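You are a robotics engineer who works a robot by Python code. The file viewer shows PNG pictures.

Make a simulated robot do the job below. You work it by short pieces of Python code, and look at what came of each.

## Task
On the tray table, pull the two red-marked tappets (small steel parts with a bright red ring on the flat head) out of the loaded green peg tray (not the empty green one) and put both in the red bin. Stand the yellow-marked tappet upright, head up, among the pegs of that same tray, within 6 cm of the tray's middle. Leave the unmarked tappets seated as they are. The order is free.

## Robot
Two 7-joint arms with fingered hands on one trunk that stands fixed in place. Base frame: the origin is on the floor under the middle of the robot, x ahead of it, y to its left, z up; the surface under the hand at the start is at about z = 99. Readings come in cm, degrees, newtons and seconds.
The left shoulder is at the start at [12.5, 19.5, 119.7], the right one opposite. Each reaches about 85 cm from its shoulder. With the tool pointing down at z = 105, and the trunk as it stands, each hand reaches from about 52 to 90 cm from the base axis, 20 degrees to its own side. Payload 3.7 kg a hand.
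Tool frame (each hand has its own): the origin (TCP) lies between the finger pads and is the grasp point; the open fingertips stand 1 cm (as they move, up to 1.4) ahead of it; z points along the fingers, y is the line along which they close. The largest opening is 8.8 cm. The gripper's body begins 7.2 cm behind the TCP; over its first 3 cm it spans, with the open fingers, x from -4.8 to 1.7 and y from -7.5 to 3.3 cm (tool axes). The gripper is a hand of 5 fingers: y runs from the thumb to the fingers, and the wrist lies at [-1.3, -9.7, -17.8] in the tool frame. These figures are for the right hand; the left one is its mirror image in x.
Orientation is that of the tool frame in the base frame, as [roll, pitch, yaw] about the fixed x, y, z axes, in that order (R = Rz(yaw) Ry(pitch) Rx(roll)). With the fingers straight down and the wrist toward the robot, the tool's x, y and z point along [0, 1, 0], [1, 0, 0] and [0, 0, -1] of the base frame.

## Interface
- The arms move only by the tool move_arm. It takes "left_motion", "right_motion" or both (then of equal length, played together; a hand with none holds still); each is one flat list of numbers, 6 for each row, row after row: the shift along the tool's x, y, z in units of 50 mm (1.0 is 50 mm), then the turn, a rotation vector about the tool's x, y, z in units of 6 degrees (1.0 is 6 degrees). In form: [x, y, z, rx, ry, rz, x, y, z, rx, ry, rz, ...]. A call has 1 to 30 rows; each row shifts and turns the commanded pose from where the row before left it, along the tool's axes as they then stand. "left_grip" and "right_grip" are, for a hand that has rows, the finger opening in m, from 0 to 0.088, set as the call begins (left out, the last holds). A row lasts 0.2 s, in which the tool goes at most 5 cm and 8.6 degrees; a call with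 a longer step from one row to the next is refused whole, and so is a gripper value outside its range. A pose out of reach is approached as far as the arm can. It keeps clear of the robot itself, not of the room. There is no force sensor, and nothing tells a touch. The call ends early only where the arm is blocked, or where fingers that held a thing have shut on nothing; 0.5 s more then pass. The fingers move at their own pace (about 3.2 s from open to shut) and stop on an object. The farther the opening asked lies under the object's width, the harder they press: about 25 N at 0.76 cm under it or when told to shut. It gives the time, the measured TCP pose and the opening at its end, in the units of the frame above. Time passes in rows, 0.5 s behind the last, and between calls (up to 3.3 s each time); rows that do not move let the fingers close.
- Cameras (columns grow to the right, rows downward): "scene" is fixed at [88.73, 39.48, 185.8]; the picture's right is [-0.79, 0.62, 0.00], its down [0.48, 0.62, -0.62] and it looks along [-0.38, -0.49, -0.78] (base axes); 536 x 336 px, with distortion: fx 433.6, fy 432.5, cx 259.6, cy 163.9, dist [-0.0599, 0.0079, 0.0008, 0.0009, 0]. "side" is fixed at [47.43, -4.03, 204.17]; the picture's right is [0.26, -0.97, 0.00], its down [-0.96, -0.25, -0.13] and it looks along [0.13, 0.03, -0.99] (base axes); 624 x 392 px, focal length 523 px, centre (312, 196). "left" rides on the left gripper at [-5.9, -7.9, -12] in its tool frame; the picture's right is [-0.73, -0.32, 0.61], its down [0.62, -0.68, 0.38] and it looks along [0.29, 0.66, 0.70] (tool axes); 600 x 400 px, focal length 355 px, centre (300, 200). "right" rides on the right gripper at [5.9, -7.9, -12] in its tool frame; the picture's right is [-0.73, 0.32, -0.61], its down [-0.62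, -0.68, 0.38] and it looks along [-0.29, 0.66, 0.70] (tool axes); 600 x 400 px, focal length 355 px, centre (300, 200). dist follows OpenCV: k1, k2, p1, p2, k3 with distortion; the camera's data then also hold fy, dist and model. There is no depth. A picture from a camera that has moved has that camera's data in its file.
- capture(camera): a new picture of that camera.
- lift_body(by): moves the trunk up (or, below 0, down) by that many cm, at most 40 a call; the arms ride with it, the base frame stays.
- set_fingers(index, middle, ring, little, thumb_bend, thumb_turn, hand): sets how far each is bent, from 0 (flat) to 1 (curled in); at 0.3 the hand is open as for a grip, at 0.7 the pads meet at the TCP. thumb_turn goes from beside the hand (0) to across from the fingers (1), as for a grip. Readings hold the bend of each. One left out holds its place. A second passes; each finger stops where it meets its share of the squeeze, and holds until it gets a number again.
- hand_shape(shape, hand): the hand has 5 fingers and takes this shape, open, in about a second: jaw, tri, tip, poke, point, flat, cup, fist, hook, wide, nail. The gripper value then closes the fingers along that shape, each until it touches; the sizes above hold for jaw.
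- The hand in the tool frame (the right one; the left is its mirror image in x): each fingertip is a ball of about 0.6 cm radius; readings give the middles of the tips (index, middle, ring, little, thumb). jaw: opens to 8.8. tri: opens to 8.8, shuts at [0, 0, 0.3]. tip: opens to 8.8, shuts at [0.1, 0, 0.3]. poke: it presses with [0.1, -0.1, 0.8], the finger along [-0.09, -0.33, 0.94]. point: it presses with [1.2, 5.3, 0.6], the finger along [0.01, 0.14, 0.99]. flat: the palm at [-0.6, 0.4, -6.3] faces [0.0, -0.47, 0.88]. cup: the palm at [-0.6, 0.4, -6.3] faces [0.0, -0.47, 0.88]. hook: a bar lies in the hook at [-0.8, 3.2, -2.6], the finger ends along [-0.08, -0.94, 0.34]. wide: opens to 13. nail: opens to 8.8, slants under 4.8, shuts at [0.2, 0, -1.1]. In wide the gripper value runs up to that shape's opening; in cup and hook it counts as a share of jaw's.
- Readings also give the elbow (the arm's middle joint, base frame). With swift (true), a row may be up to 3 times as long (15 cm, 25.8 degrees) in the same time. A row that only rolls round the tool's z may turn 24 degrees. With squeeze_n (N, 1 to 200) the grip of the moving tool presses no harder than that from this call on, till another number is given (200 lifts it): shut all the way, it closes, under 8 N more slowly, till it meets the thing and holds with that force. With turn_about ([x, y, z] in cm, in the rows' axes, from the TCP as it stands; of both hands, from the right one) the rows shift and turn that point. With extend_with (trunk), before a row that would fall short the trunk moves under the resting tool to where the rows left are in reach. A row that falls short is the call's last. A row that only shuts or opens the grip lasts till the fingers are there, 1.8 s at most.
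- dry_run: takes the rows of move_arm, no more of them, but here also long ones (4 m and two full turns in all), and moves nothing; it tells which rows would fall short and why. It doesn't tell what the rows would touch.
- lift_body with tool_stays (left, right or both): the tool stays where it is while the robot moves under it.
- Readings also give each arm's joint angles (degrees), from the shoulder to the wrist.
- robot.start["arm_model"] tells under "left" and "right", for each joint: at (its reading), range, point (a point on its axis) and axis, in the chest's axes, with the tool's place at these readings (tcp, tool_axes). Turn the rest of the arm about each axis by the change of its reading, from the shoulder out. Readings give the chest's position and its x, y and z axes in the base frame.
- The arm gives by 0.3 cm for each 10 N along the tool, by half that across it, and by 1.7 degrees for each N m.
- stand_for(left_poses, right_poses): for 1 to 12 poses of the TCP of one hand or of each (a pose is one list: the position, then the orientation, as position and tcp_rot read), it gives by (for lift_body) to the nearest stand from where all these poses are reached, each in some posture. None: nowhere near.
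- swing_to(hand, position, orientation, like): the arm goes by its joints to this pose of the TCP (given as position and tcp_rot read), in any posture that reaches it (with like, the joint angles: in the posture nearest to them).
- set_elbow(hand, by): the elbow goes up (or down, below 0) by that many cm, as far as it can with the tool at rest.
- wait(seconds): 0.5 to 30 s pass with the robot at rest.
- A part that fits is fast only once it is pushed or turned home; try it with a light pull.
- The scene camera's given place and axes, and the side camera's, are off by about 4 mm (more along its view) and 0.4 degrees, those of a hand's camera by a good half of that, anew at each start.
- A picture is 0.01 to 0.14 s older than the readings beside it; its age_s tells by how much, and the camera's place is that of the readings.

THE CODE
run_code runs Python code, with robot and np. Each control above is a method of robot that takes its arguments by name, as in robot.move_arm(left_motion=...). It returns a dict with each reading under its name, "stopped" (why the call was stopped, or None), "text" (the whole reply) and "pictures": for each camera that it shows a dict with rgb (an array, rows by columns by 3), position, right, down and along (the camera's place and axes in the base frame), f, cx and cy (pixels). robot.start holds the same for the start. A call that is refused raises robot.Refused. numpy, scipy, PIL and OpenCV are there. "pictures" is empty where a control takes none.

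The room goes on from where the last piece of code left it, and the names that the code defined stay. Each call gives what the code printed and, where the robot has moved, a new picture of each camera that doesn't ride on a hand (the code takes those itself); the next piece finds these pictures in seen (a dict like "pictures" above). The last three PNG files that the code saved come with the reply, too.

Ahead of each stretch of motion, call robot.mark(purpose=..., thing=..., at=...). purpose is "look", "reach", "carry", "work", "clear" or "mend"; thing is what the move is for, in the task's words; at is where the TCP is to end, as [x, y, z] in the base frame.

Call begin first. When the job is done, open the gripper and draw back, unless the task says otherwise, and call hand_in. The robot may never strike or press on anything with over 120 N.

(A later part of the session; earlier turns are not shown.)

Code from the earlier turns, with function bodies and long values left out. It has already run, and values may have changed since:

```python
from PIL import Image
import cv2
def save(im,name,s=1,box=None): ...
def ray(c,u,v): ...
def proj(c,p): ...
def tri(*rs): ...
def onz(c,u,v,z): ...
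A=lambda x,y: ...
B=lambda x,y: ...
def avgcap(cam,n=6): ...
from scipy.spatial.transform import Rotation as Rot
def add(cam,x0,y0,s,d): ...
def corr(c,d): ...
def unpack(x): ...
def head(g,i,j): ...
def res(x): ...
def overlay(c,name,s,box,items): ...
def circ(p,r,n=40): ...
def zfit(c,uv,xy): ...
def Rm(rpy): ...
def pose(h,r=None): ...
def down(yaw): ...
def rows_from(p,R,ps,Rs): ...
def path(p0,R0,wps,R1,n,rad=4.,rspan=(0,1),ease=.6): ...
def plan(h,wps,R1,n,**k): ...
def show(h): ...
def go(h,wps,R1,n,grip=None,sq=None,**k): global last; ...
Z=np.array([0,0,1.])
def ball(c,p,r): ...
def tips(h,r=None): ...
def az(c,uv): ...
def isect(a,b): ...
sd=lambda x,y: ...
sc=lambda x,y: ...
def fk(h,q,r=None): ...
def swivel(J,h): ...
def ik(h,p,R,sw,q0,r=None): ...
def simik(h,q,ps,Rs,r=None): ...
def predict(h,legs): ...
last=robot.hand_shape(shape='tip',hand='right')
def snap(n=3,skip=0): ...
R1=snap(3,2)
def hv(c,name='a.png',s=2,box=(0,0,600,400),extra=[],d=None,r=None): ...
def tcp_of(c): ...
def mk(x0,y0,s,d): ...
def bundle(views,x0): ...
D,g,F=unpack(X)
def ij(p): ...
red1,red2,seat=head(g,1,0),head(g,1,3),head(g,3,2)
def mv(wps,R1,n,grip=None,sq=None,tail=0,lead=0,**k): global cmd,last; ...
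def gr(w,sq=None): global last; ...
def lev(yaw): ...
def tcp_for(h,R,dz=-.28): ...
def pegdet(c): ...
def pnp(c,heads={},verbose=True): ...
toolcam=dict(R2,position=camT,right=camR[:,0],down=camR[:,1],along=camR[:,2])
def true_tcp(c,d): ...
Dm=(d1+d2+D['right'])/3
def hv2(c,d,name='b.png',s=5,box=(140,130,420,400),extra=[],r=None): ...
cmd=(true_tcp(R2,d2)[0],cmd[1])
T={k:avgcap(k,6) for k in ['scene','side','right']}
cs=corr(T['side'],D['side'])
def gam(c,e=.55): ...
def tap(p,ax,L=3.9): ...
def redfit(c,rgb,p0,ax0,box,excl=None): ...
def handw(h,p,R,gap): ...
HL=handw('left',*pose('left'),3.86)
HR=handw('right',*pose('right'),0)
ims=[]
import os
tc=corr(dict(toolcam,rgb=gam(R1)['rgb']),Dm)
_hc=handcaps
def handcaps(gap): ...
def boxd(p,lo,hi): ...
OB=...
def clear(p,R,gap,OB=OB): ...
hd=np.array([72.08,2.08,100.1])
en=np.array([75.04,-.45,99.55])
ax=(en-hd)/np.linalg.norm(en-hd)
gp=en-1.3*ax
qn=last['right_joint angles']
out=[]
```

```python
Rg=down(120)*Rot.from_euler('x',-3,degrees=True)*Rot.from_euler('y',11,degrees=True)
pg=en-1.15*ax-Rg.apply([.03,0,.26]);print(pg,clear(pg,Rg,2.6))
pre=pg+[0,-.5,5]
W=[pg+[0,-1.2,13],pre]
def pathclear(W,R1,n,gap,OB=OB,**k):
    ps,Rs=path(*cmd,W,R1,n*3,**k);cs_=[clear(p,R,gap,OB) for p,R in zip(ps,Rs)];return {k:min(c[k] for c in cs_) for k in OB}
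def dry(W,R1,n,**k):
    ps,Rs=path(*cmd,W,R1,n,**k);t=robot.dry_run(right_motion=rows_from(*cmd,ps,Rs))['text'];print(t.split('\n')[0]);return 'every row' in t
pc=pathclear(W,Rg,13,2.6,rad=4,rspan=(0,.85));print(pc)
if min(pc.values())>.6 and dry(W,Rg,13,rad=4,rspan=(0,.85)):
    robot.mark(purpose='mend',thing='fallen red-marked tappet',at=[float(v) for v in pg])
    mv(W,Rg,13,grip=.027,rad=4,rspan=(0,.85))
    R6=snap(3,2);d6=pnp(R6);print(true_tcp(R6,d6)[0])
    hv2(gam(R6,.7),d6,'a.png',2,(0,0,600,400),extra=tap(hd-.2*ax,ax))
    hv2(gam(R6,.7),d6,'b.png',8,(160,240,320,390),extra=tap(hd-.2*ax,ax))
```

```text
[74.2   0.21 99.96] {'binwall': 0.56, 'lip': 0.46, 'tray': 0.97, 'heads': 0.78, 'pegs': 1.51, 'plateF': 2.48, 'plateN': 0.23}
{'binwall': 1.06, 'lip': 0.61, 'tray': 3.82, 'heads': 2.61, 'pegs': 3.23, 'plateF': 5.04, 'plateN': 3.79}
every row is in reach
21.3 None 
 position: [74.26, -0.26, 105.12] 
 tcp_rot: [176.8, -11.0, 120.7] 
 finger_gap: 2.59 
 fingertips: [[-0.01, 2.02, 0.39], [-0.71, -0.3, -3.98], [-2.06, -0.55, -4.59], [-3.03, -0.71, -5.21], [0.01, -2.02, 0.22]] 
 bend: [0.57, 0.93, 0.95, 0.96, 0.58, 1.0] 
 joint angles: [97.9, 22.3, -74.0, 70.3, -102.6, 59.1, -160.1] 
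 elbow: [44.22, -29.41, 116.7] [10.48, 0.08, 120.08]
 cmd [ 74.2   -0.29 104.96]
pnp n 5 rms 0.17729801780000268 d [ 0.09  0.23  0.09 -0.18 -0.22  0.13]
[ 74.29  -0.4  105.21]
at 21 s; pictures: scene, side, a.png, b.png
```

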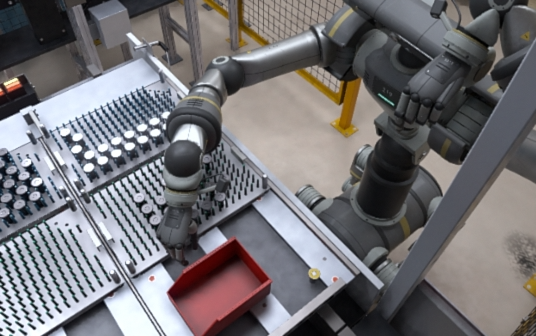

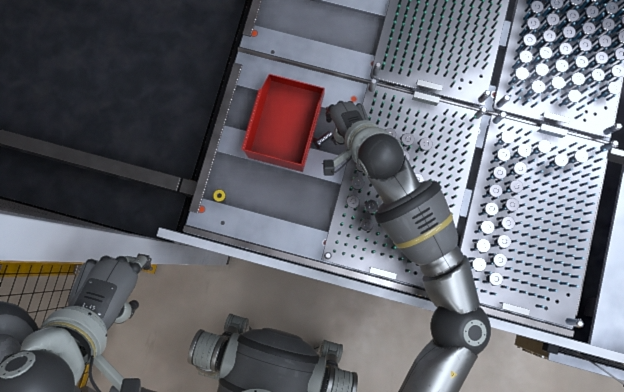

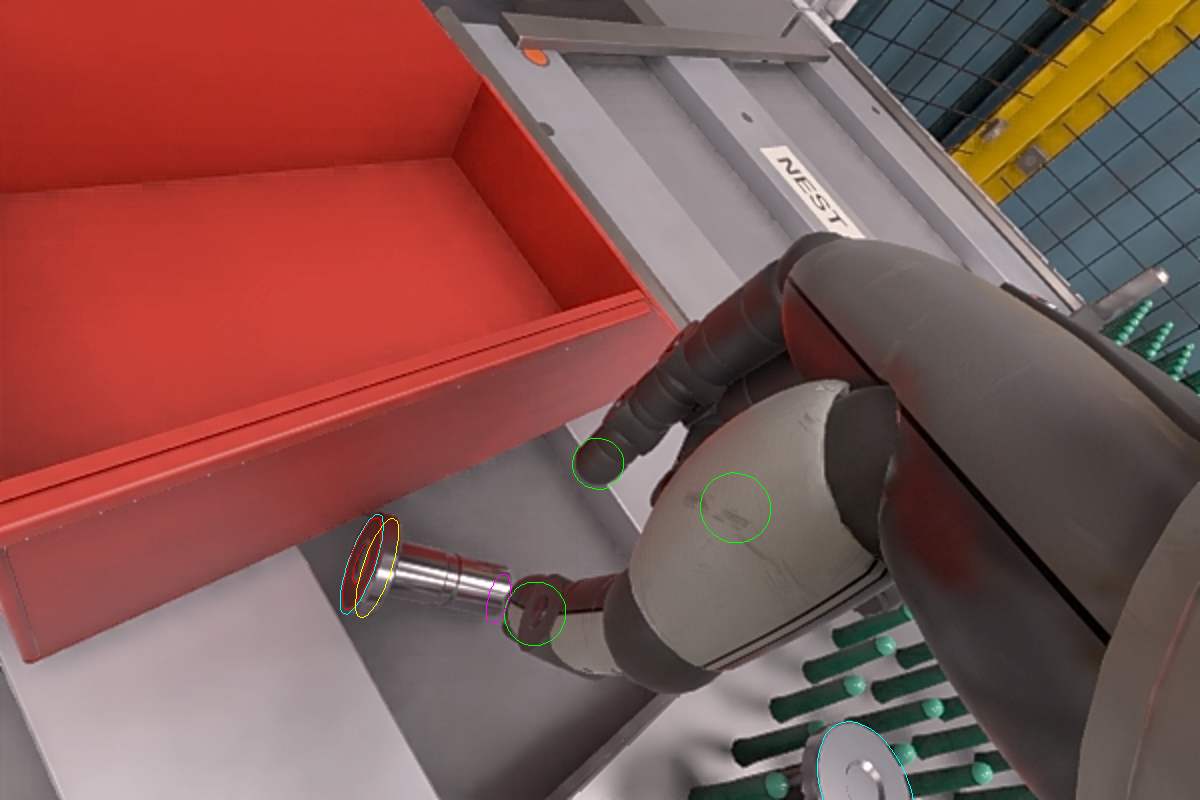

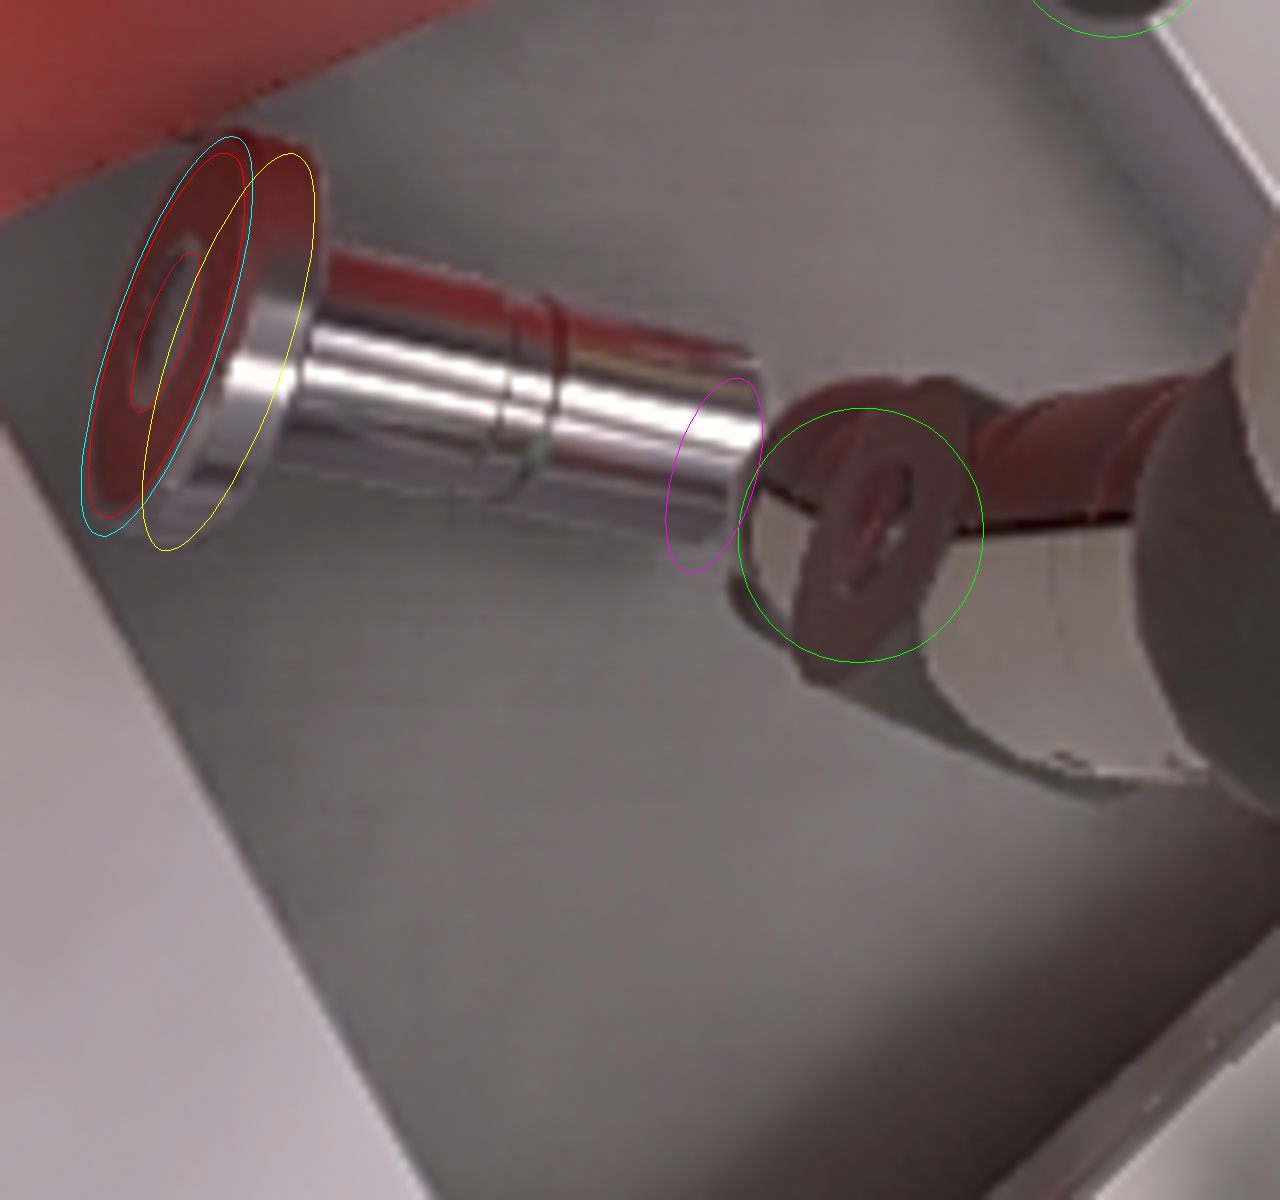

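```python
c6=corr(R6,d6)
en,e1=tri(ray(c6,160+718/8,240+448/8),ray(cs,290+500/12,100+398/12))
ht,e2=tri(ray(c6,160+168/8,240+324/8),ray(cs,290+303/12,100+524/12))
ax=(en-ht)/np.linalg.norm(en-ht);print(en,e1,ht,e2,np.linalg.norm(en-ht),ax)
# bin bottom edge as the hand camera sees it
for uv in [(15,331),(150,273),(283,212)]: print(onz(c6,*uv,100.56))
def armclear(q):
    J=fk('right',q)[0];P_=[np.r_[J[4]+(J[5]-J[4])*t,6.0] for t in np.linspace(0,.55,5)]+[np.r_[J[3],5.5]];P_=np.array(P_)
    return round(float((boxd(P_[:,:3],[49.5,-55,95],[86,-5,106.5])-P_[:,3]).min()),1)
qn=last['right_joint angles'];print('sw',swivel(fk('right',qn)[0],'right'),armclear(qn))
pg=en-1.3*ax-Rg.apply([.02,0,.28])-.08*Z;print(pg,clear(pg,Rg,2.8),clear(pg,Rg,1.2))
for sw in [-10,-20,-30]:
    q,c,m=ik('right',pg,Rg,sw,qn);print(sw,np.round(q),armclear(q))
```

```text
[75.   -0.31 99.65] [0.14, 0.14] [ 71.86   2.19 100.38] [0.01, 0.01] 4.078043298672748 [ 0.77 -0.61 -0.18]
[ 65.53   3.27 100.56]
[ 70.72   3.14 100.56]
[ 79.62   3.16 100.56]
sw -14.63212986363425 5.4
[ 74.02   0.42 100.07] {'binwall': 0.33, 'lip': 0.23, 'tray': 1.2, 'heads': 1.0, 'pegs': 1.72, 'plateF': 2.62, 'plateN': 0.09} {'binwall': 0.53, 'lip': 0.23, 'tray': 1.2, 'heads': 1.0, 'pegs': 1.72, 'plateF': 2.71, 'plateN': 0.5}
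-10 [  96.   22.  -80.   70. -103.   52. -159.] 2.9
-20 [  90.   21.  -70.   70. -110.   58. -161.] 0.9
-30 [  85.   18.  -59.   70. -116.   64. -163.] -1.1
at 21 s; pictures: none, as the robot has not moved
```

```python
Rg=down(120)*Rot.from_euler('x',-3,degrees=True)*Rot.from_euler('y',12.5,degrees=True)
gpt=en-1.2*ax;gpt[2]=99.75
pg=gpt-Rg.apply([.02,0,.28]);print(pg,clear(pg,Rg,2.7))
last=robot.set_elbow(hand='right',by=6);show('right')
if not last['stopped']:
    cmd=((cmd[0]+np.array([74.26,-.26,105.12])+true_tcp(R6,d6)[0]+pose('right')[0])/4,cmd[1])
    W=[pg+[0,-.1,2],pg]
    print(pathclear(W,Rg,7,2.7))
    if dry(W,Rg,7):
        mv(W,Rg,7)
        print(armclear(last['right_joint angles']))
        R7=snap(3,1);print(true_tcp(R7,Dm)[0])
        hv2(gam(R7,.7),Dm,'a.png',2,(0,0,600,400),extra=tap(ht,ax))
        hv2(gam(R7,.6),Dm,'b.png',8,(190,180,350,340),extra=tap(ht,ax))
```

```text
[ 74.1    0.35 100.02] {'binwall': 0.47, 'lip': 0.45, 'tray': 1.01, 'heads': 0.7, 'pegs': 1.43, 'plateF': 2.52, 'plateN': 0.16}
22.6 None 
 position: [74.28, -0.29, 105.08] 
 tcp_rot: [177.0, -11.0, 120.6] 
 finger_gap: 2.59 
 fingertips: [[-0.01, 2.02, 0.39], [-0.71, -0.3, -3.98], [-2.06, -0.55, -4.59], [-3.03, -0.71, -5.21], [0.01, -2.02, 0.22]] 
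 bend: [0.57, 0.93, 0.95, 0.96, 0.58, 1.0] 
 joint angles: [111.2, 23.3, -97.6, 70.4, -85.6, 46.0, -158.8] 
 elbow: [44.11, -30.14, 122.8] [10.62, -0.06, 120.13]
{'binwall': 0.47, 'lip': 0.34, 'tray': 1.01, 'heads': 0.7, 'pegs': 1.43, 'plateF': 2.52, 'plateN': 0.16}
every row is in reach
24.3 None 
 position: [74.07, 0.39, 100.17] 
 tcp_rot: [176.9, -12.6, 120.5] 
 finger_gap: 2.63 
 fingertips: [[-0.01, 2.02, 0.39], [-0.71, -0.3, -3.98], [-2.06, -0.55, -4.59], [-3.03, -0.71, -5.21], [0.01, -2.02, 0.22]] 
 bend: [0.57, 0.93, 0.95, 0.96, 0.58, 1.0] 
 joint angles: [106.2, 22.5, -98.3, 69.5, -87.6, 41.7, -158.5] 
 elbow: [44.39, -29.59, 120.1] [10.52, -0.18, 120.17]
 cmd [ 74.1    0.35 100.02]
5.3
[ 74.01   0.51 100.27]
at 24 s; pictures: scene, side, a.png, b.png
```

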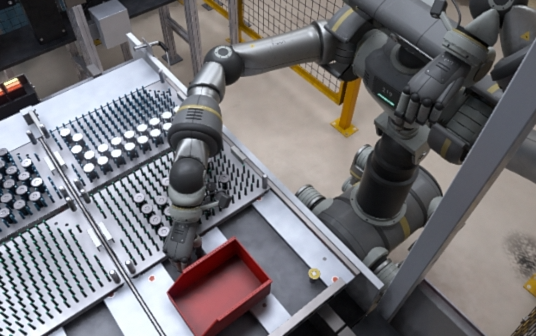

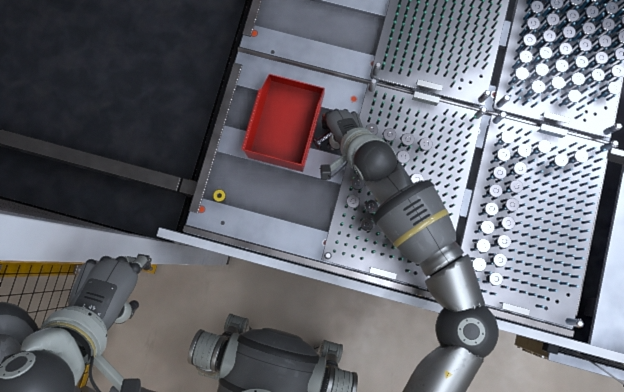

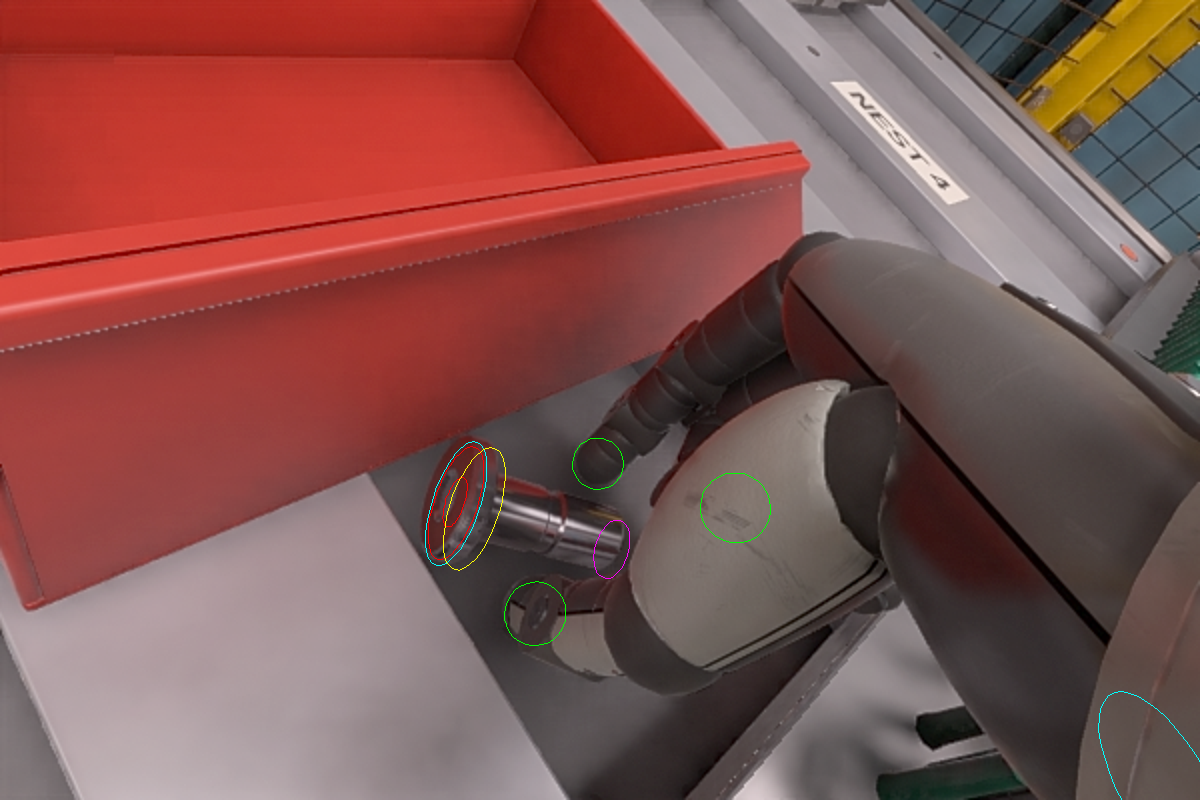

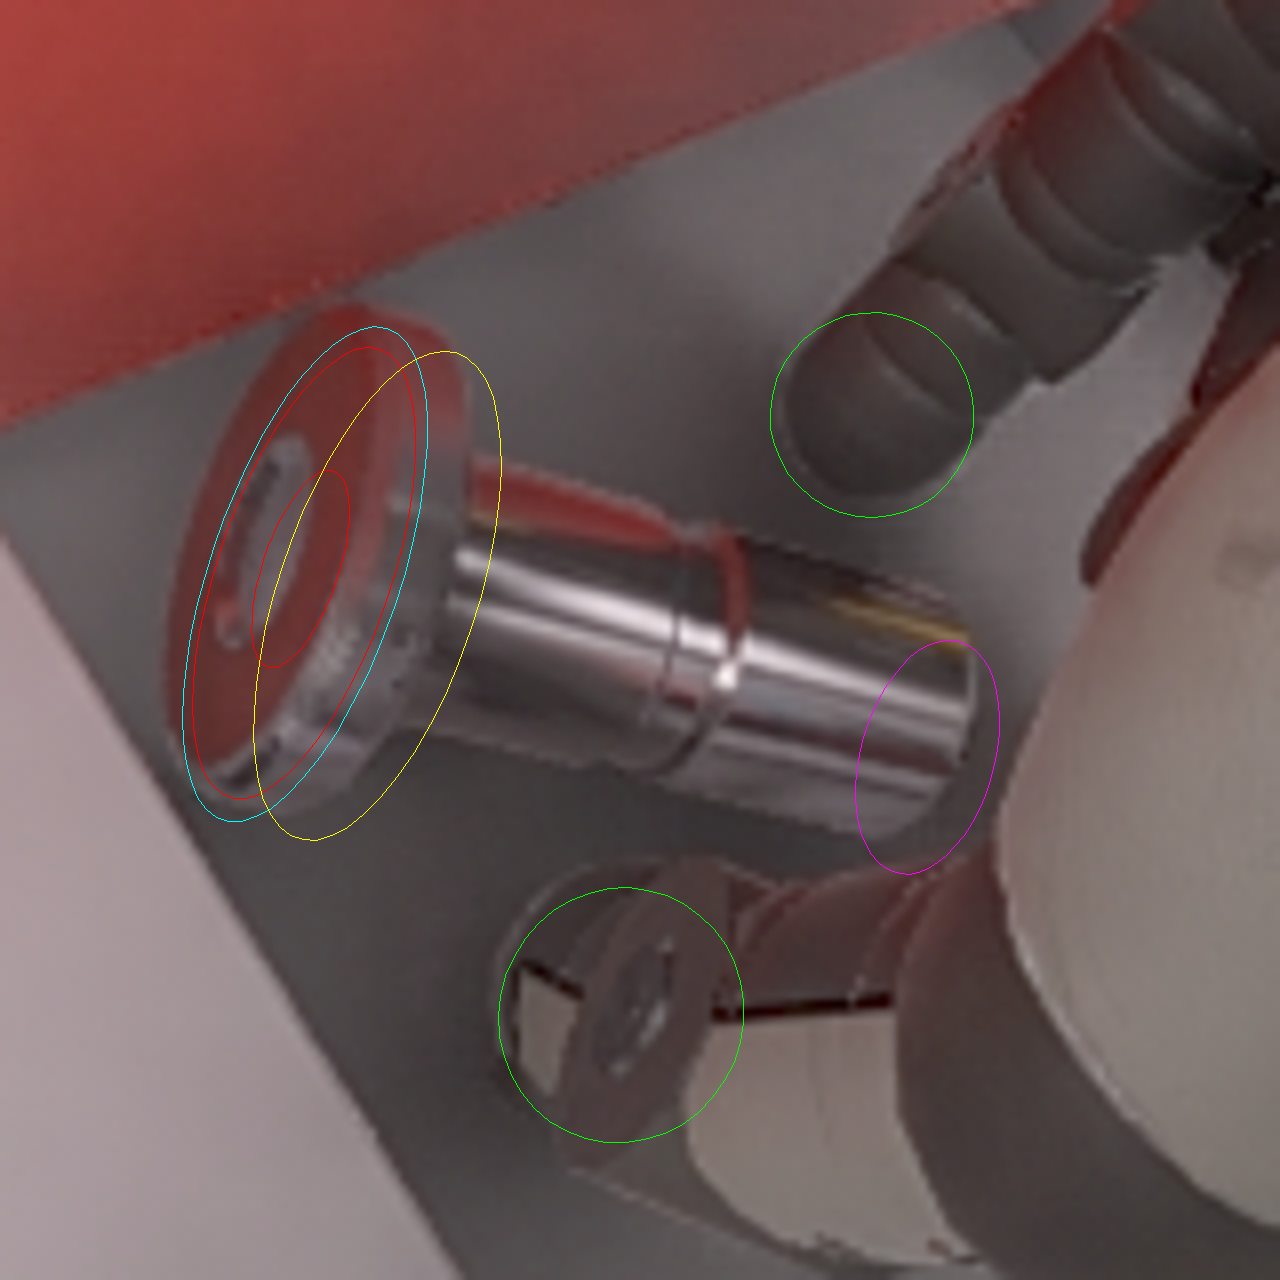

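```python
mv([cmd[0]+[0,0,-.2]],None,1,grip=0.0,sq=7,tail=7)
R8=snap(3,2);print(true_tcp(R8,Dm)[0])
hv2(gam(R8,.6),Dm,'b.png',8,(190,180,350,340),extra=tap(ht,ax))
```

```text
26.3 None 
 position: [74.05, 0.37, 100.04] 
 tcp_rot: [177.0, -12.5, 120.6] 
 finger_gap: 0.75 
 fingertips: [[0.11, 0.72, 0.41], [-0.67, -0.37, -4.67], [-1.9, -0.61, -5.14], [-3.03, -0.68, -5.74], [-0.05, -1.41, 0.4]] 
 bend: [0.68, 0.99, 0.99, 1.0, 0.63, 1.0] 
 joint angles: [106.2, 22.5, -98.3, 69.6, -87.6, 41.8, -158.4] 
 elbow: [44.24, -29.32, 119.95] [10.5, -0.19, 120.16]
 cmd [74.1   0.35 99.82]
[ 73.95   0.5  100.23]
at 26 s; pictures: scene, side, b.png
```

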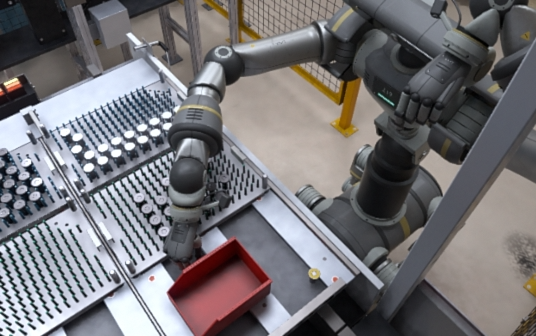

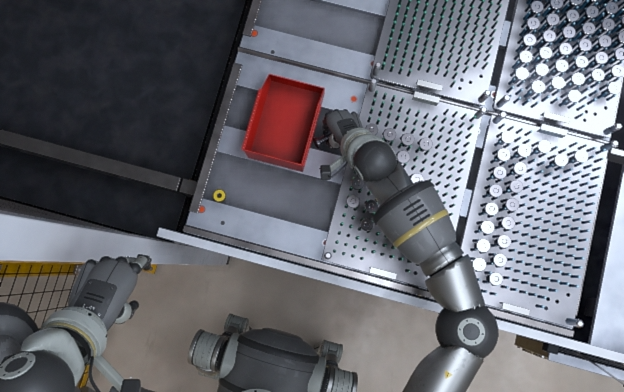

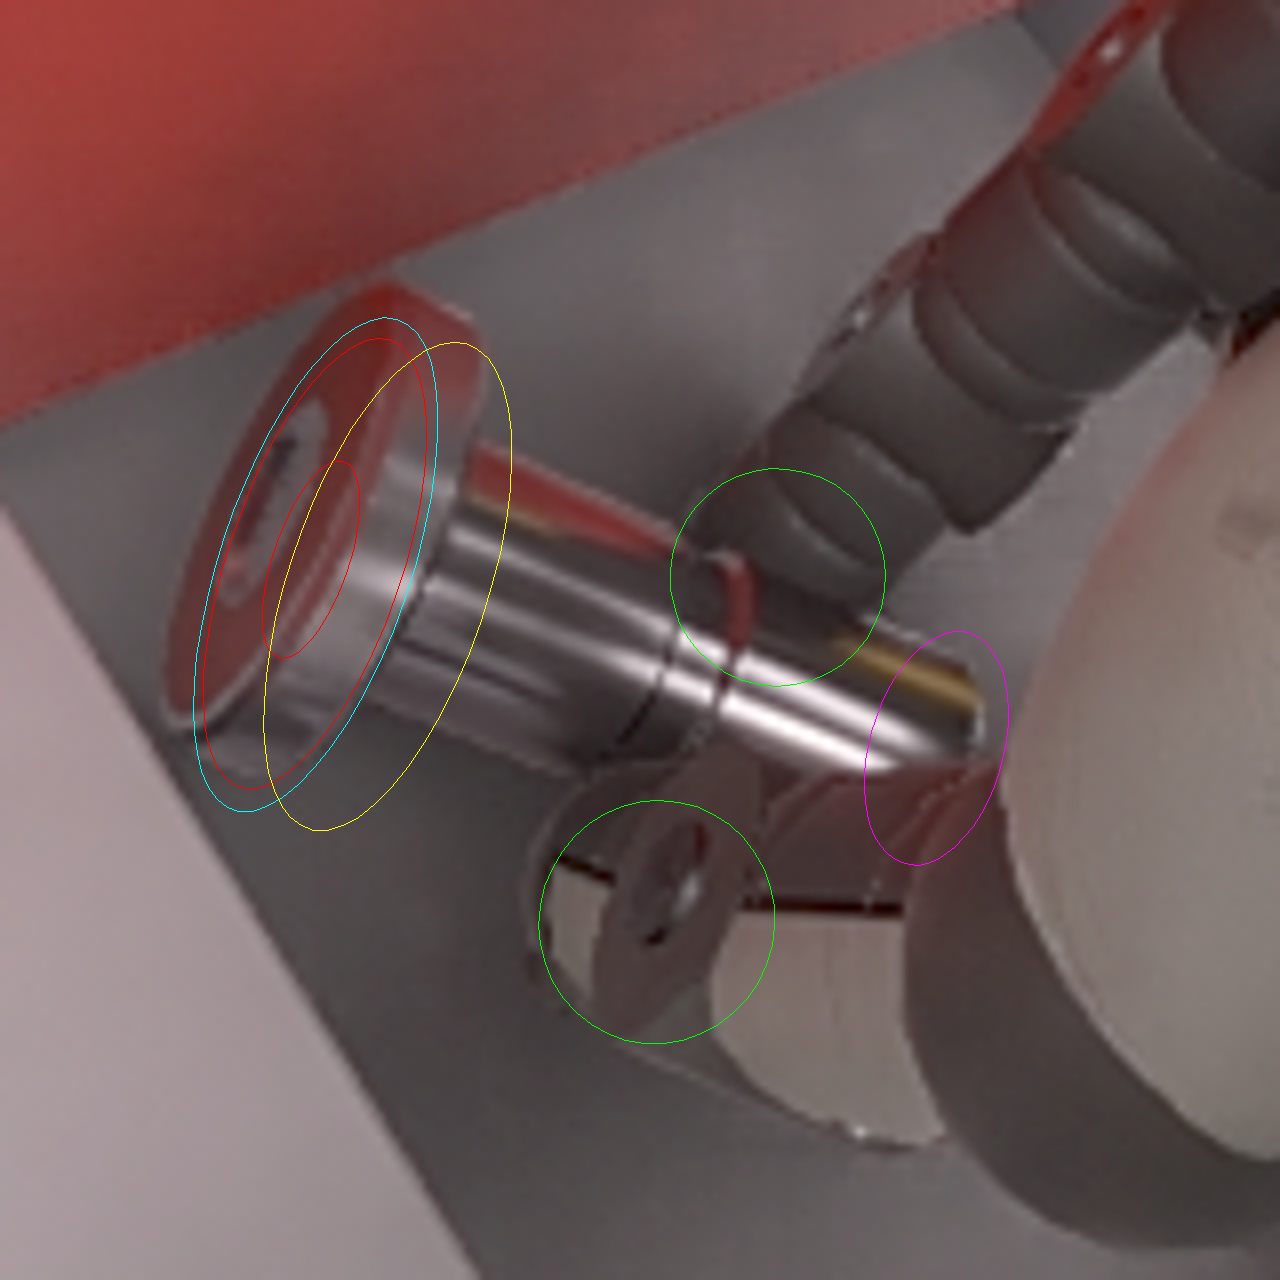

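```python
W=[cmd[0]+[0,-.6,1.0],cmd[0]+[0,-1.5,4.5],cmd[0]+[0,-1.5,11]]
print(pathclear(W,Rg,13,1.0,rad=1.5))
robot.mark(purpose='mend',thing='fallen red-marked tappet',at=[float(v) for v in W[-1]])
if dry(W,Rg,13,rad=1.5):
    mv(W,Rg,13,rad=1.5)
    R9=snap(3,1)
    hv2(gam(R9,.6),Dm,'b.png',8,(190,180,350,340))
```

```text
{'binwall': 0.75, 'lip': 0.54, 'tray': 0.9, 'heads': 0.59, 'pegs': 1.32, 'plateF': 2.48, 'plateN': 0.59}
every row is in reach
29.2 None 
 position: [74.02, -1.08, 110.55] 
 tcp_rot: [177.0, -12.5, 120.6] 
 finger_gap: 0.53 
 fingertips: [[0.06, 0.81, 0.38], [-0.66, -0.3, -4.67], [-2.13, -0.51, -5.2], [-2.98, -0.55, -5.76], [-0.05, -1.41, 0.4]] 
 bend: [0.65, 0.98, 1.0, 1.0, 0.65, 1.0] 
 joint angles: [114.7, 24.1, -94.4, 69.1, -81.2, 51.5, -161.1] 
 elbow: [43.52, -30.14, 125.09] [10.47, 0.17, 120.13]
 cmd [ 74.1   -1.15 110.82]
at 29 s; pictures: scene, side, b.png
```

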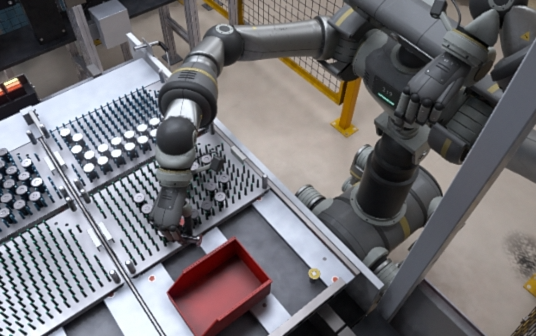

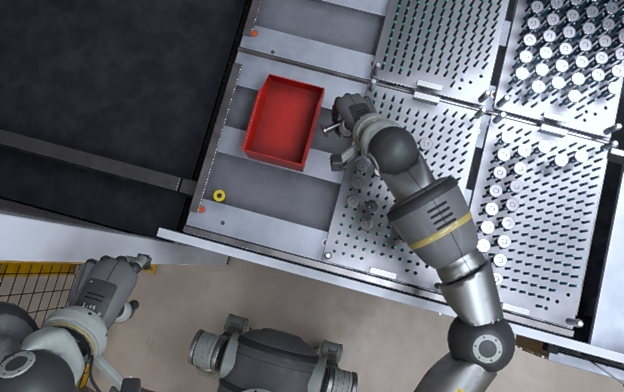

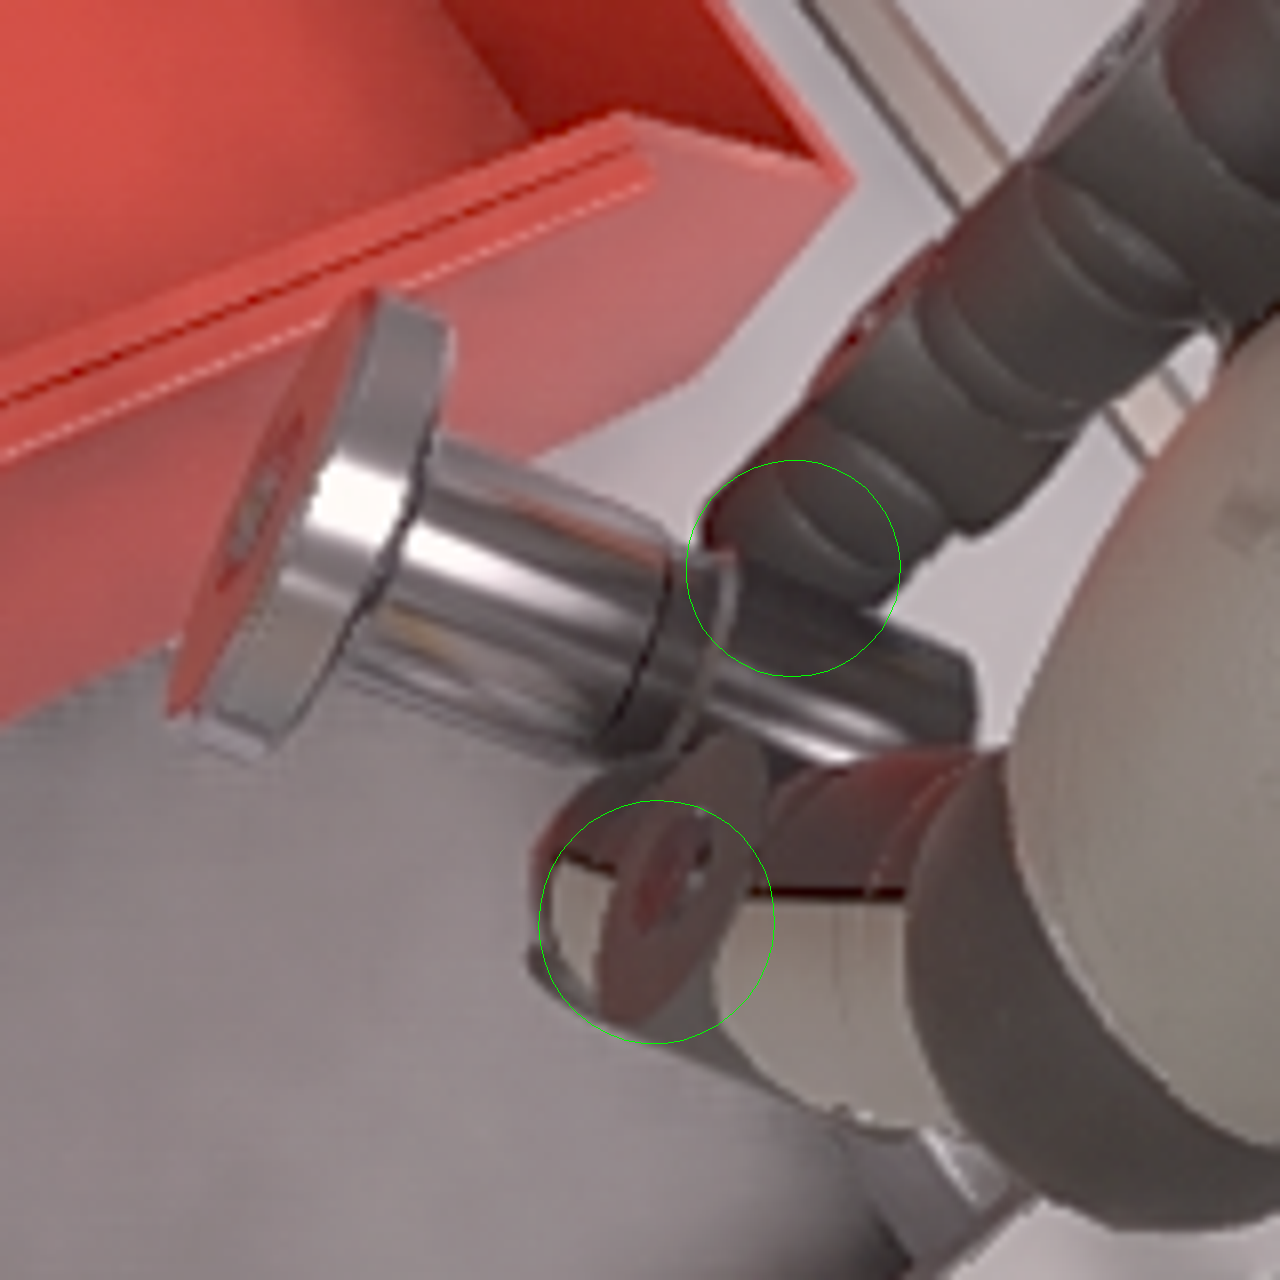

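```python
OB2=dict(OB,binL=([65.6,14.6,100.5],[82.3,15.4,107.6]),binN=([65.4,2.9,100.5],[66.05,15,107.6]),binF=([81.9,2.9,100.5],[82.4,15,104.2]),floor=([65.6,3,100],[82.3,15,100.85]))
Rb=down(110)*Rot.from_euler('x',-3,degrees=True)*Rot.from_euler('y',5,degrees=True)
B1=np.array([75.5,10.2,103.0]);W=[[74.3,2,111.5],[75.5,10.2,111.5],B1]
pc=pathclear(W,Rb,14,2.6,OB=OB2,rad=4,rspan=(0,.7));print(pc)
if min(pc.values())>.6 and dry(W,Rb,14,rad=4,rspan=(0,.7)):
    robot.mark(purpose='carry',thing='first red-marked tappet',at=[float(v) for v in B1])
    mv(W,Rb,14,rad=4,rspan=(0,.7))
    R10=snap(1);save(gam(R10,.7)['rgb'],'a.png',2)
    if not last['stopped']:
        robot.mark(purpose='clear',thing='first red-marked tappet',at=[75,8,111])
        gr(.034)
        R11=snap(2,2);save(gam(R11,.7)['rgb'],'b.png',2)
```

```text
{'binwall': 2.61, 'lip': 2.61, 'tray': 8.3, 'heads': 5.92, 'pegs': 6.61, 'plateF': 2.61, 'plateN': 2.96, 'binL': 2.39, 'binN': 4.84, 'binF': 3.18, 'floor': 1.2}
every row is in reach
32.4 None 
 position: [75.5, 10.21, 102.86] 
 tcp_rot: [176.8, -5.0, 110.7] 
 finger_gap: 0.53 
 fingertips: [[0.06, 0.81, 0.38], [-0.66, -0.3, -4.67], [-2.13, -0.51, -5.2], [-2.98, -0.55, -5.76], [-0.05, -1.41, 0.4]] 
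 bend: [0.65, 0.98, 1.0, 1.0, 0.65, 1.0] 
 joint angles: [113.3, 3.2, -106.5, 58.4, -97.4, 46.2, -135.1] 
 elbow: [45.73, -18.48, 123.84] [10.51, 0.01, 120.19]
 cmd [ 75.5  10.2 103. ]
34.1 None 
 position: [75.54, 10.27, 102.95] 
 tcp_rot: [176.8, -5.0, 110.7] 
 finger_gap: 3.58 
 fingertips: [[0.03, 2.28, 0.33], [-0.64, -0.21, -4.0], [-2.12, -0.58, -4.7], [-3.01, -0.82, -5.39], [-0.03, -2.37, 0.16]] 
 bend: [0.54, 0.93, 0.95, 0.97, 0.53, 1.0] 
 joint angles: [113.3, 3.3, -106.5, 58.3, -97.4, 46.3, -135.2] 
 elbow: [45.75, -18.63, 123.83] [10.5, 0.01, 120.19]
at 34 s; pictures: scene, side, a.png, b.png
```

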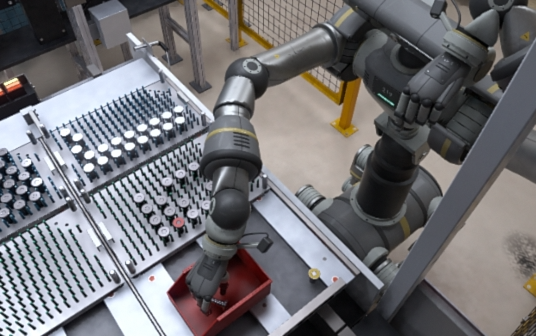

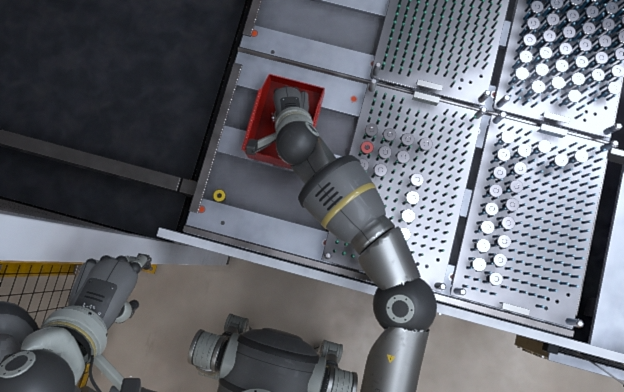

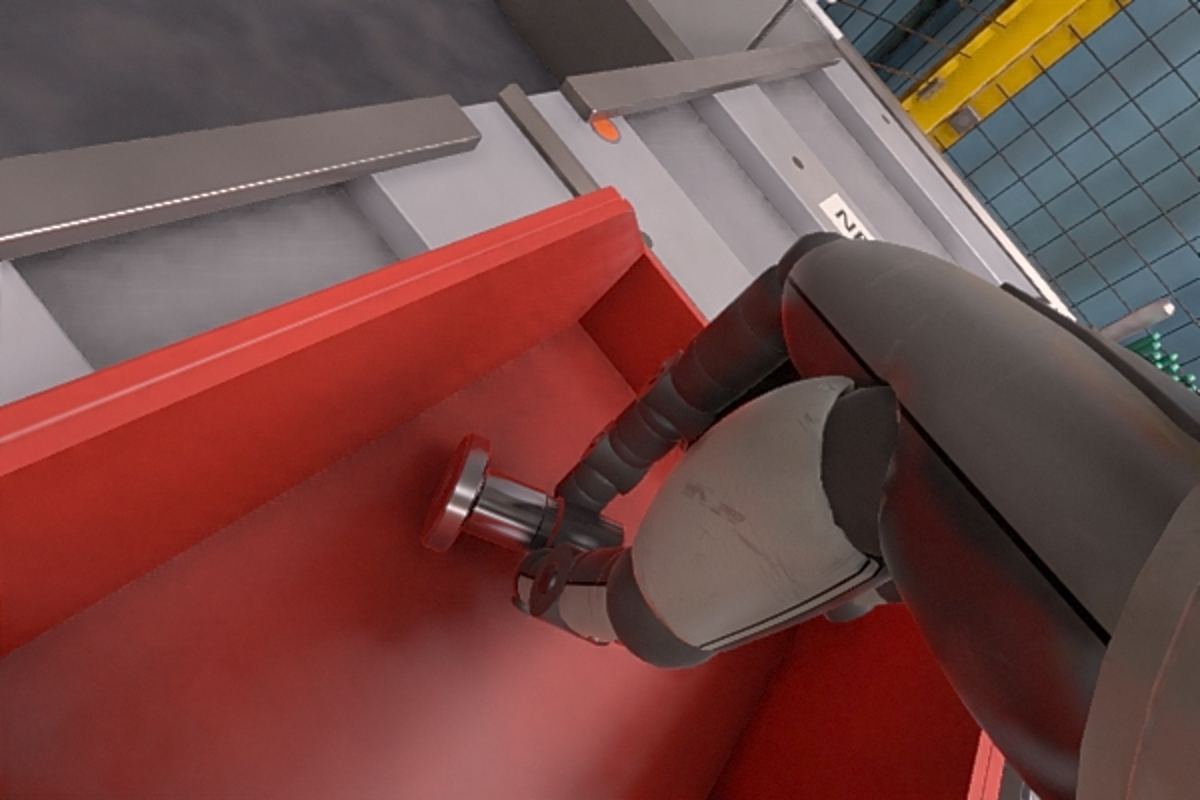

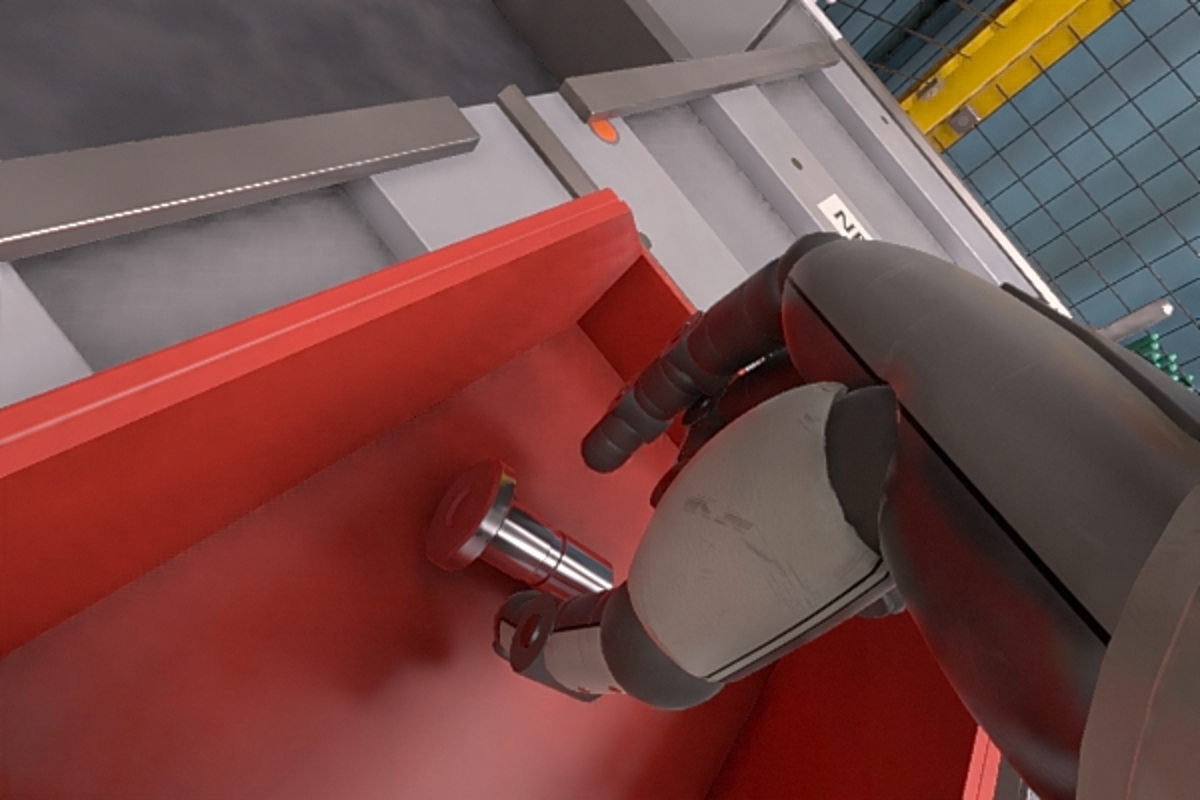

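```python
t1=tcp_for(red1,lev(45),-.36)
W=[[75.3,9.8,112],t1+[0,0,7],t1+2.2*Z]
kw=dict(rad=4.5,rspan=(.15,.92))
pc=pathclear(W,lev(45),18,3.8,OB=OB2,**kw);print(pc)
if min(pc.values())>.6 and dry(W,lev(45),18,**kw):
    robot.mark(purpose='reach',thing='second red-marked tappet',at=[float(v) for v in t1])
    mv(W,lev(45),18,grip=.038,**kw)
    R12=snap(3,1);d12=pnp(R12);p,R=true_tcp(R12,d12);print(p,R.as_euler('xyz',degrees=True),armclear(last['right_joint angles']));hv2(gam(R12,.7),d12)
```

```text
{'binwall': 2.57, 'lip': 2.57, 'tray': 4.98, 'heads': 1.2, 'pegs': 2.08, 'plateF': 2.44, 'plateN': 2.66, 'binL': 2.36, 'binN': 5.01, 'binF': 2.87, 'floor': 1.4}
every row is in reach
38.2 None 
 position: [72.29, -7.88, 107.94] 
 tcp_rot: [178.0, -0.1, 44.9] 
 finger_gap: 3.82 
 fingertips: [[0.03, 2.53, 0.26], [-0.64, -0.21, -4.0], [-2.09, -0.63, -4.63], [-2.99, -0.69, -5.25], [0.02, -2.71, 0.24]] 
 bend: [0.52, 0.93, 0.95, 0.96, 0.53, 1.0] 
 joint angles: [127.8, 11.6, -119.0, 73.0, -99.3, 83.1, -75.7] 
 elbow: [43.35, -23.57, 131.52] [10.45, 0.06, 120.24]
 cmd [ 72.43  -7.94 108.07]
pnp n 23 rms 0.4338875152731996 d [-0.01  0.29  0.09 -0.08 -0.24  0.12]
[ 72.37  -7.88 108.06] [177.74  -0.35  45.1 ] 15.2
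at 38 s; pictures: scene, side, b.png
```

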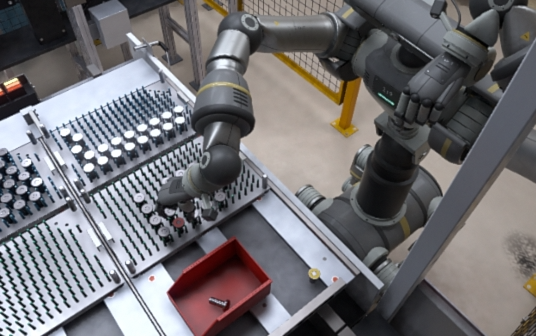

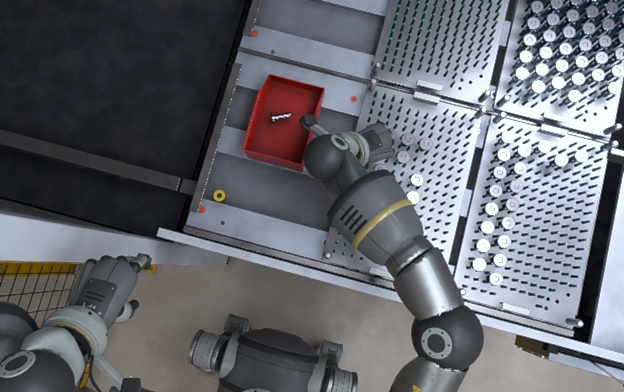

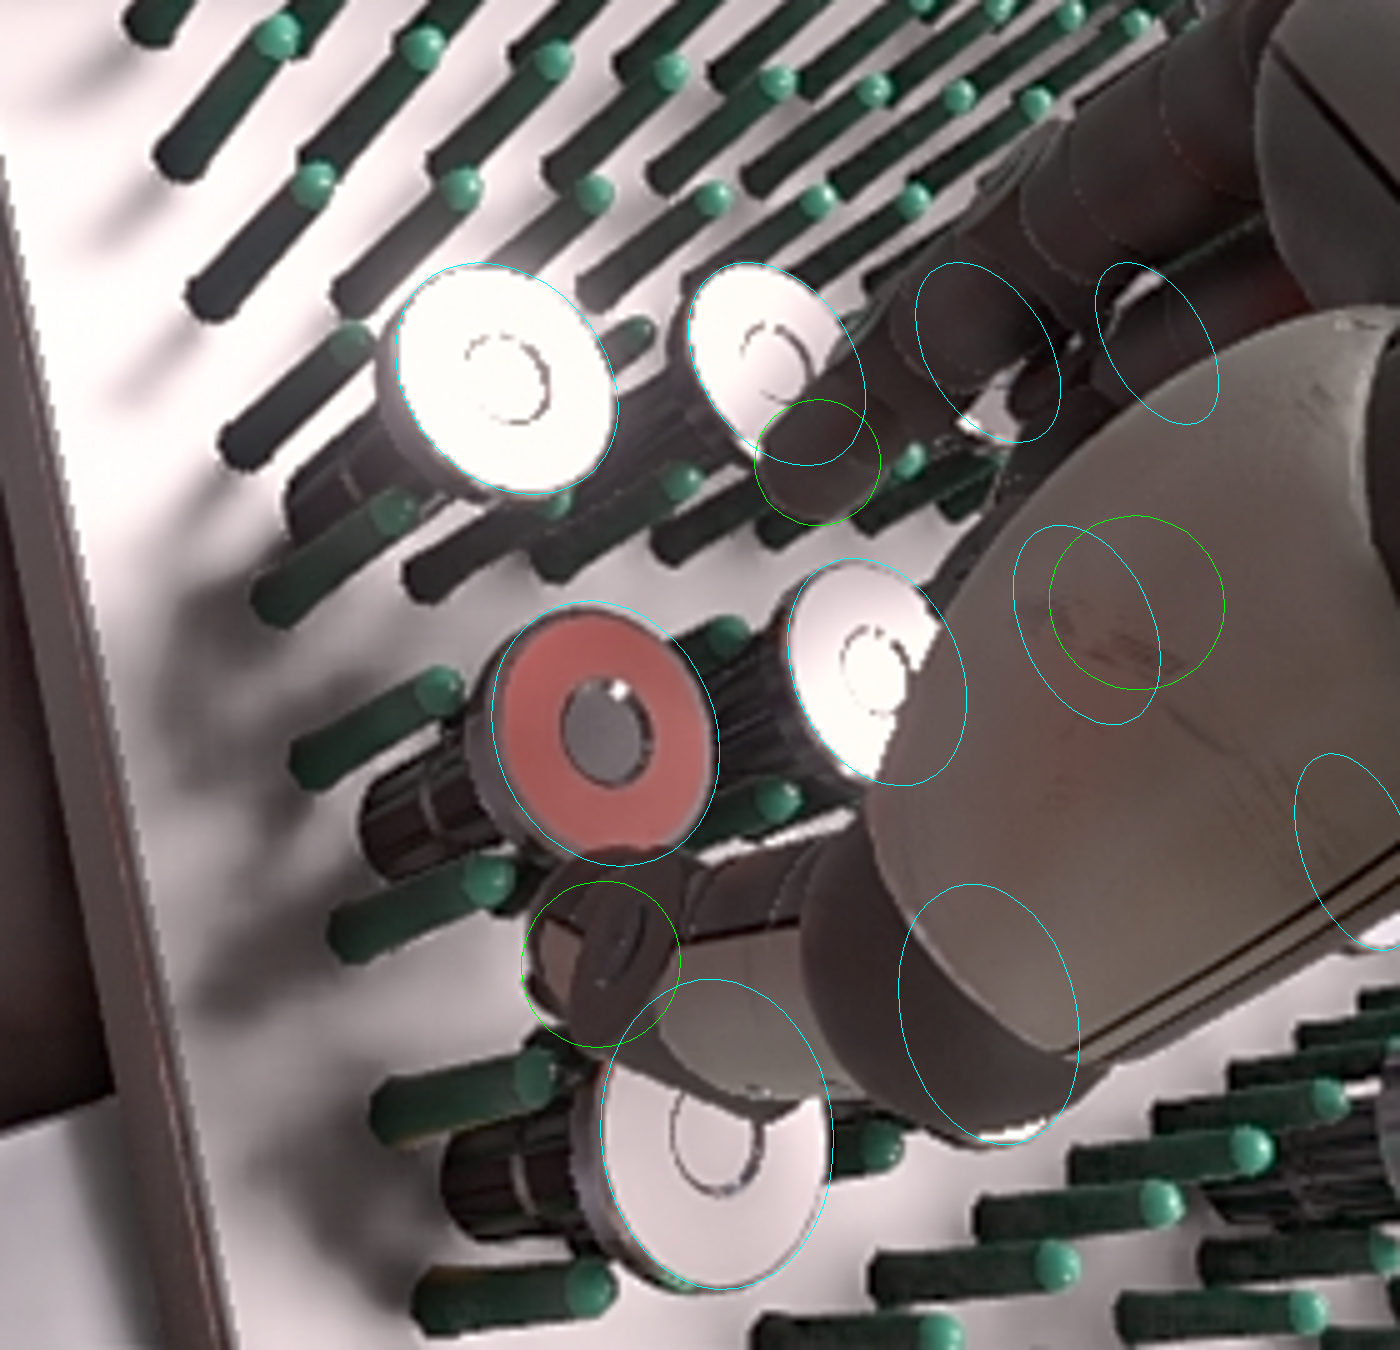

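```python
cmd=(true_tcp(R12,d12)[0],cmd[1])
mv([cmd[0]+[0,0,-2.2]],None,4)
R13=snap(2,1);d13=pnp(R13);p,R=true_tcp(R13,d13);off=R.inv().apply(red1-p);print(p,off)
if abs(off[0]-.03)<.15 and abs(off[1])<.3 and -.25<off[2]<.05:
    gr(0.0,7)
R14=snap(3,2);d14=pnp(R14);print(true_tcp(R14,d14)[0]);hv2(gam(R14,.6),d14,'b.png',8,(190,180,350,340))
```

```text
39.3 None 
 position: [72.42, -8.02, 105.72] 
 tcp_rot: [178.0, -0.1, 44.9] 
 finger_gap: 3.82 
 fingertips: [[0.03, 2.53, 0.26], [-0.64, -0.21, -4.0], [-2.09, -0.63, -4.63], [-2.99, -0.69, -5.25], [0.02, -2.71, 0.24]] 
 bend: [0.52, 0.93, 0.95, 0.96, 0.53, 1.0] 
 joint angles: [126.0, 11.5, -119.8, 73.5, -100.7, 81.8, -73.9] 
 elbow: [43.83, -23.49, 130.52] [10.46, 0.06, 120.24]
 cmd [ 72.37  -7.88 105.86]
pnp n 22 rms 0.2896865497419192 d [ 0.2   0.22  0.18 -0.17 -0.48  0.08]
[ 72.43  -7.97 105.83] [ 0.06 -0.06 -0.14]
41.0 None 
 position: [72.4, -7.99, 105.74] 
 tcp_rot: [178.0, -0.1, 44.9] 
 finger_gap: 2.14 
 fingertips: [[0.03, 1.71, 0.29], [-0.7, -0.32, -4.45], [-2.05, -0.63, -4.97], [-3.06, -0.75, -5.5], [0.0, -1.66, 0.17]] 
 bend: [0.61, 0.96, 0.97, 0.99, 0.6, 1.0] 
 joint angles: [126.0, 11.5, -119.8, 73.5, -100.6, 81.8, -74.0] 
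 elbow: [43.83, -23.49, 130.52] [10.45, 0.06, 120.24]
pnp n 26 rms 0.35117695620219985 d [ 0.21  0.22  0.17 -0.2  -0.5   0.06]
[ 72.4   -7.94 105.86]
at 41 s; pictures: scene, side, b.png
```

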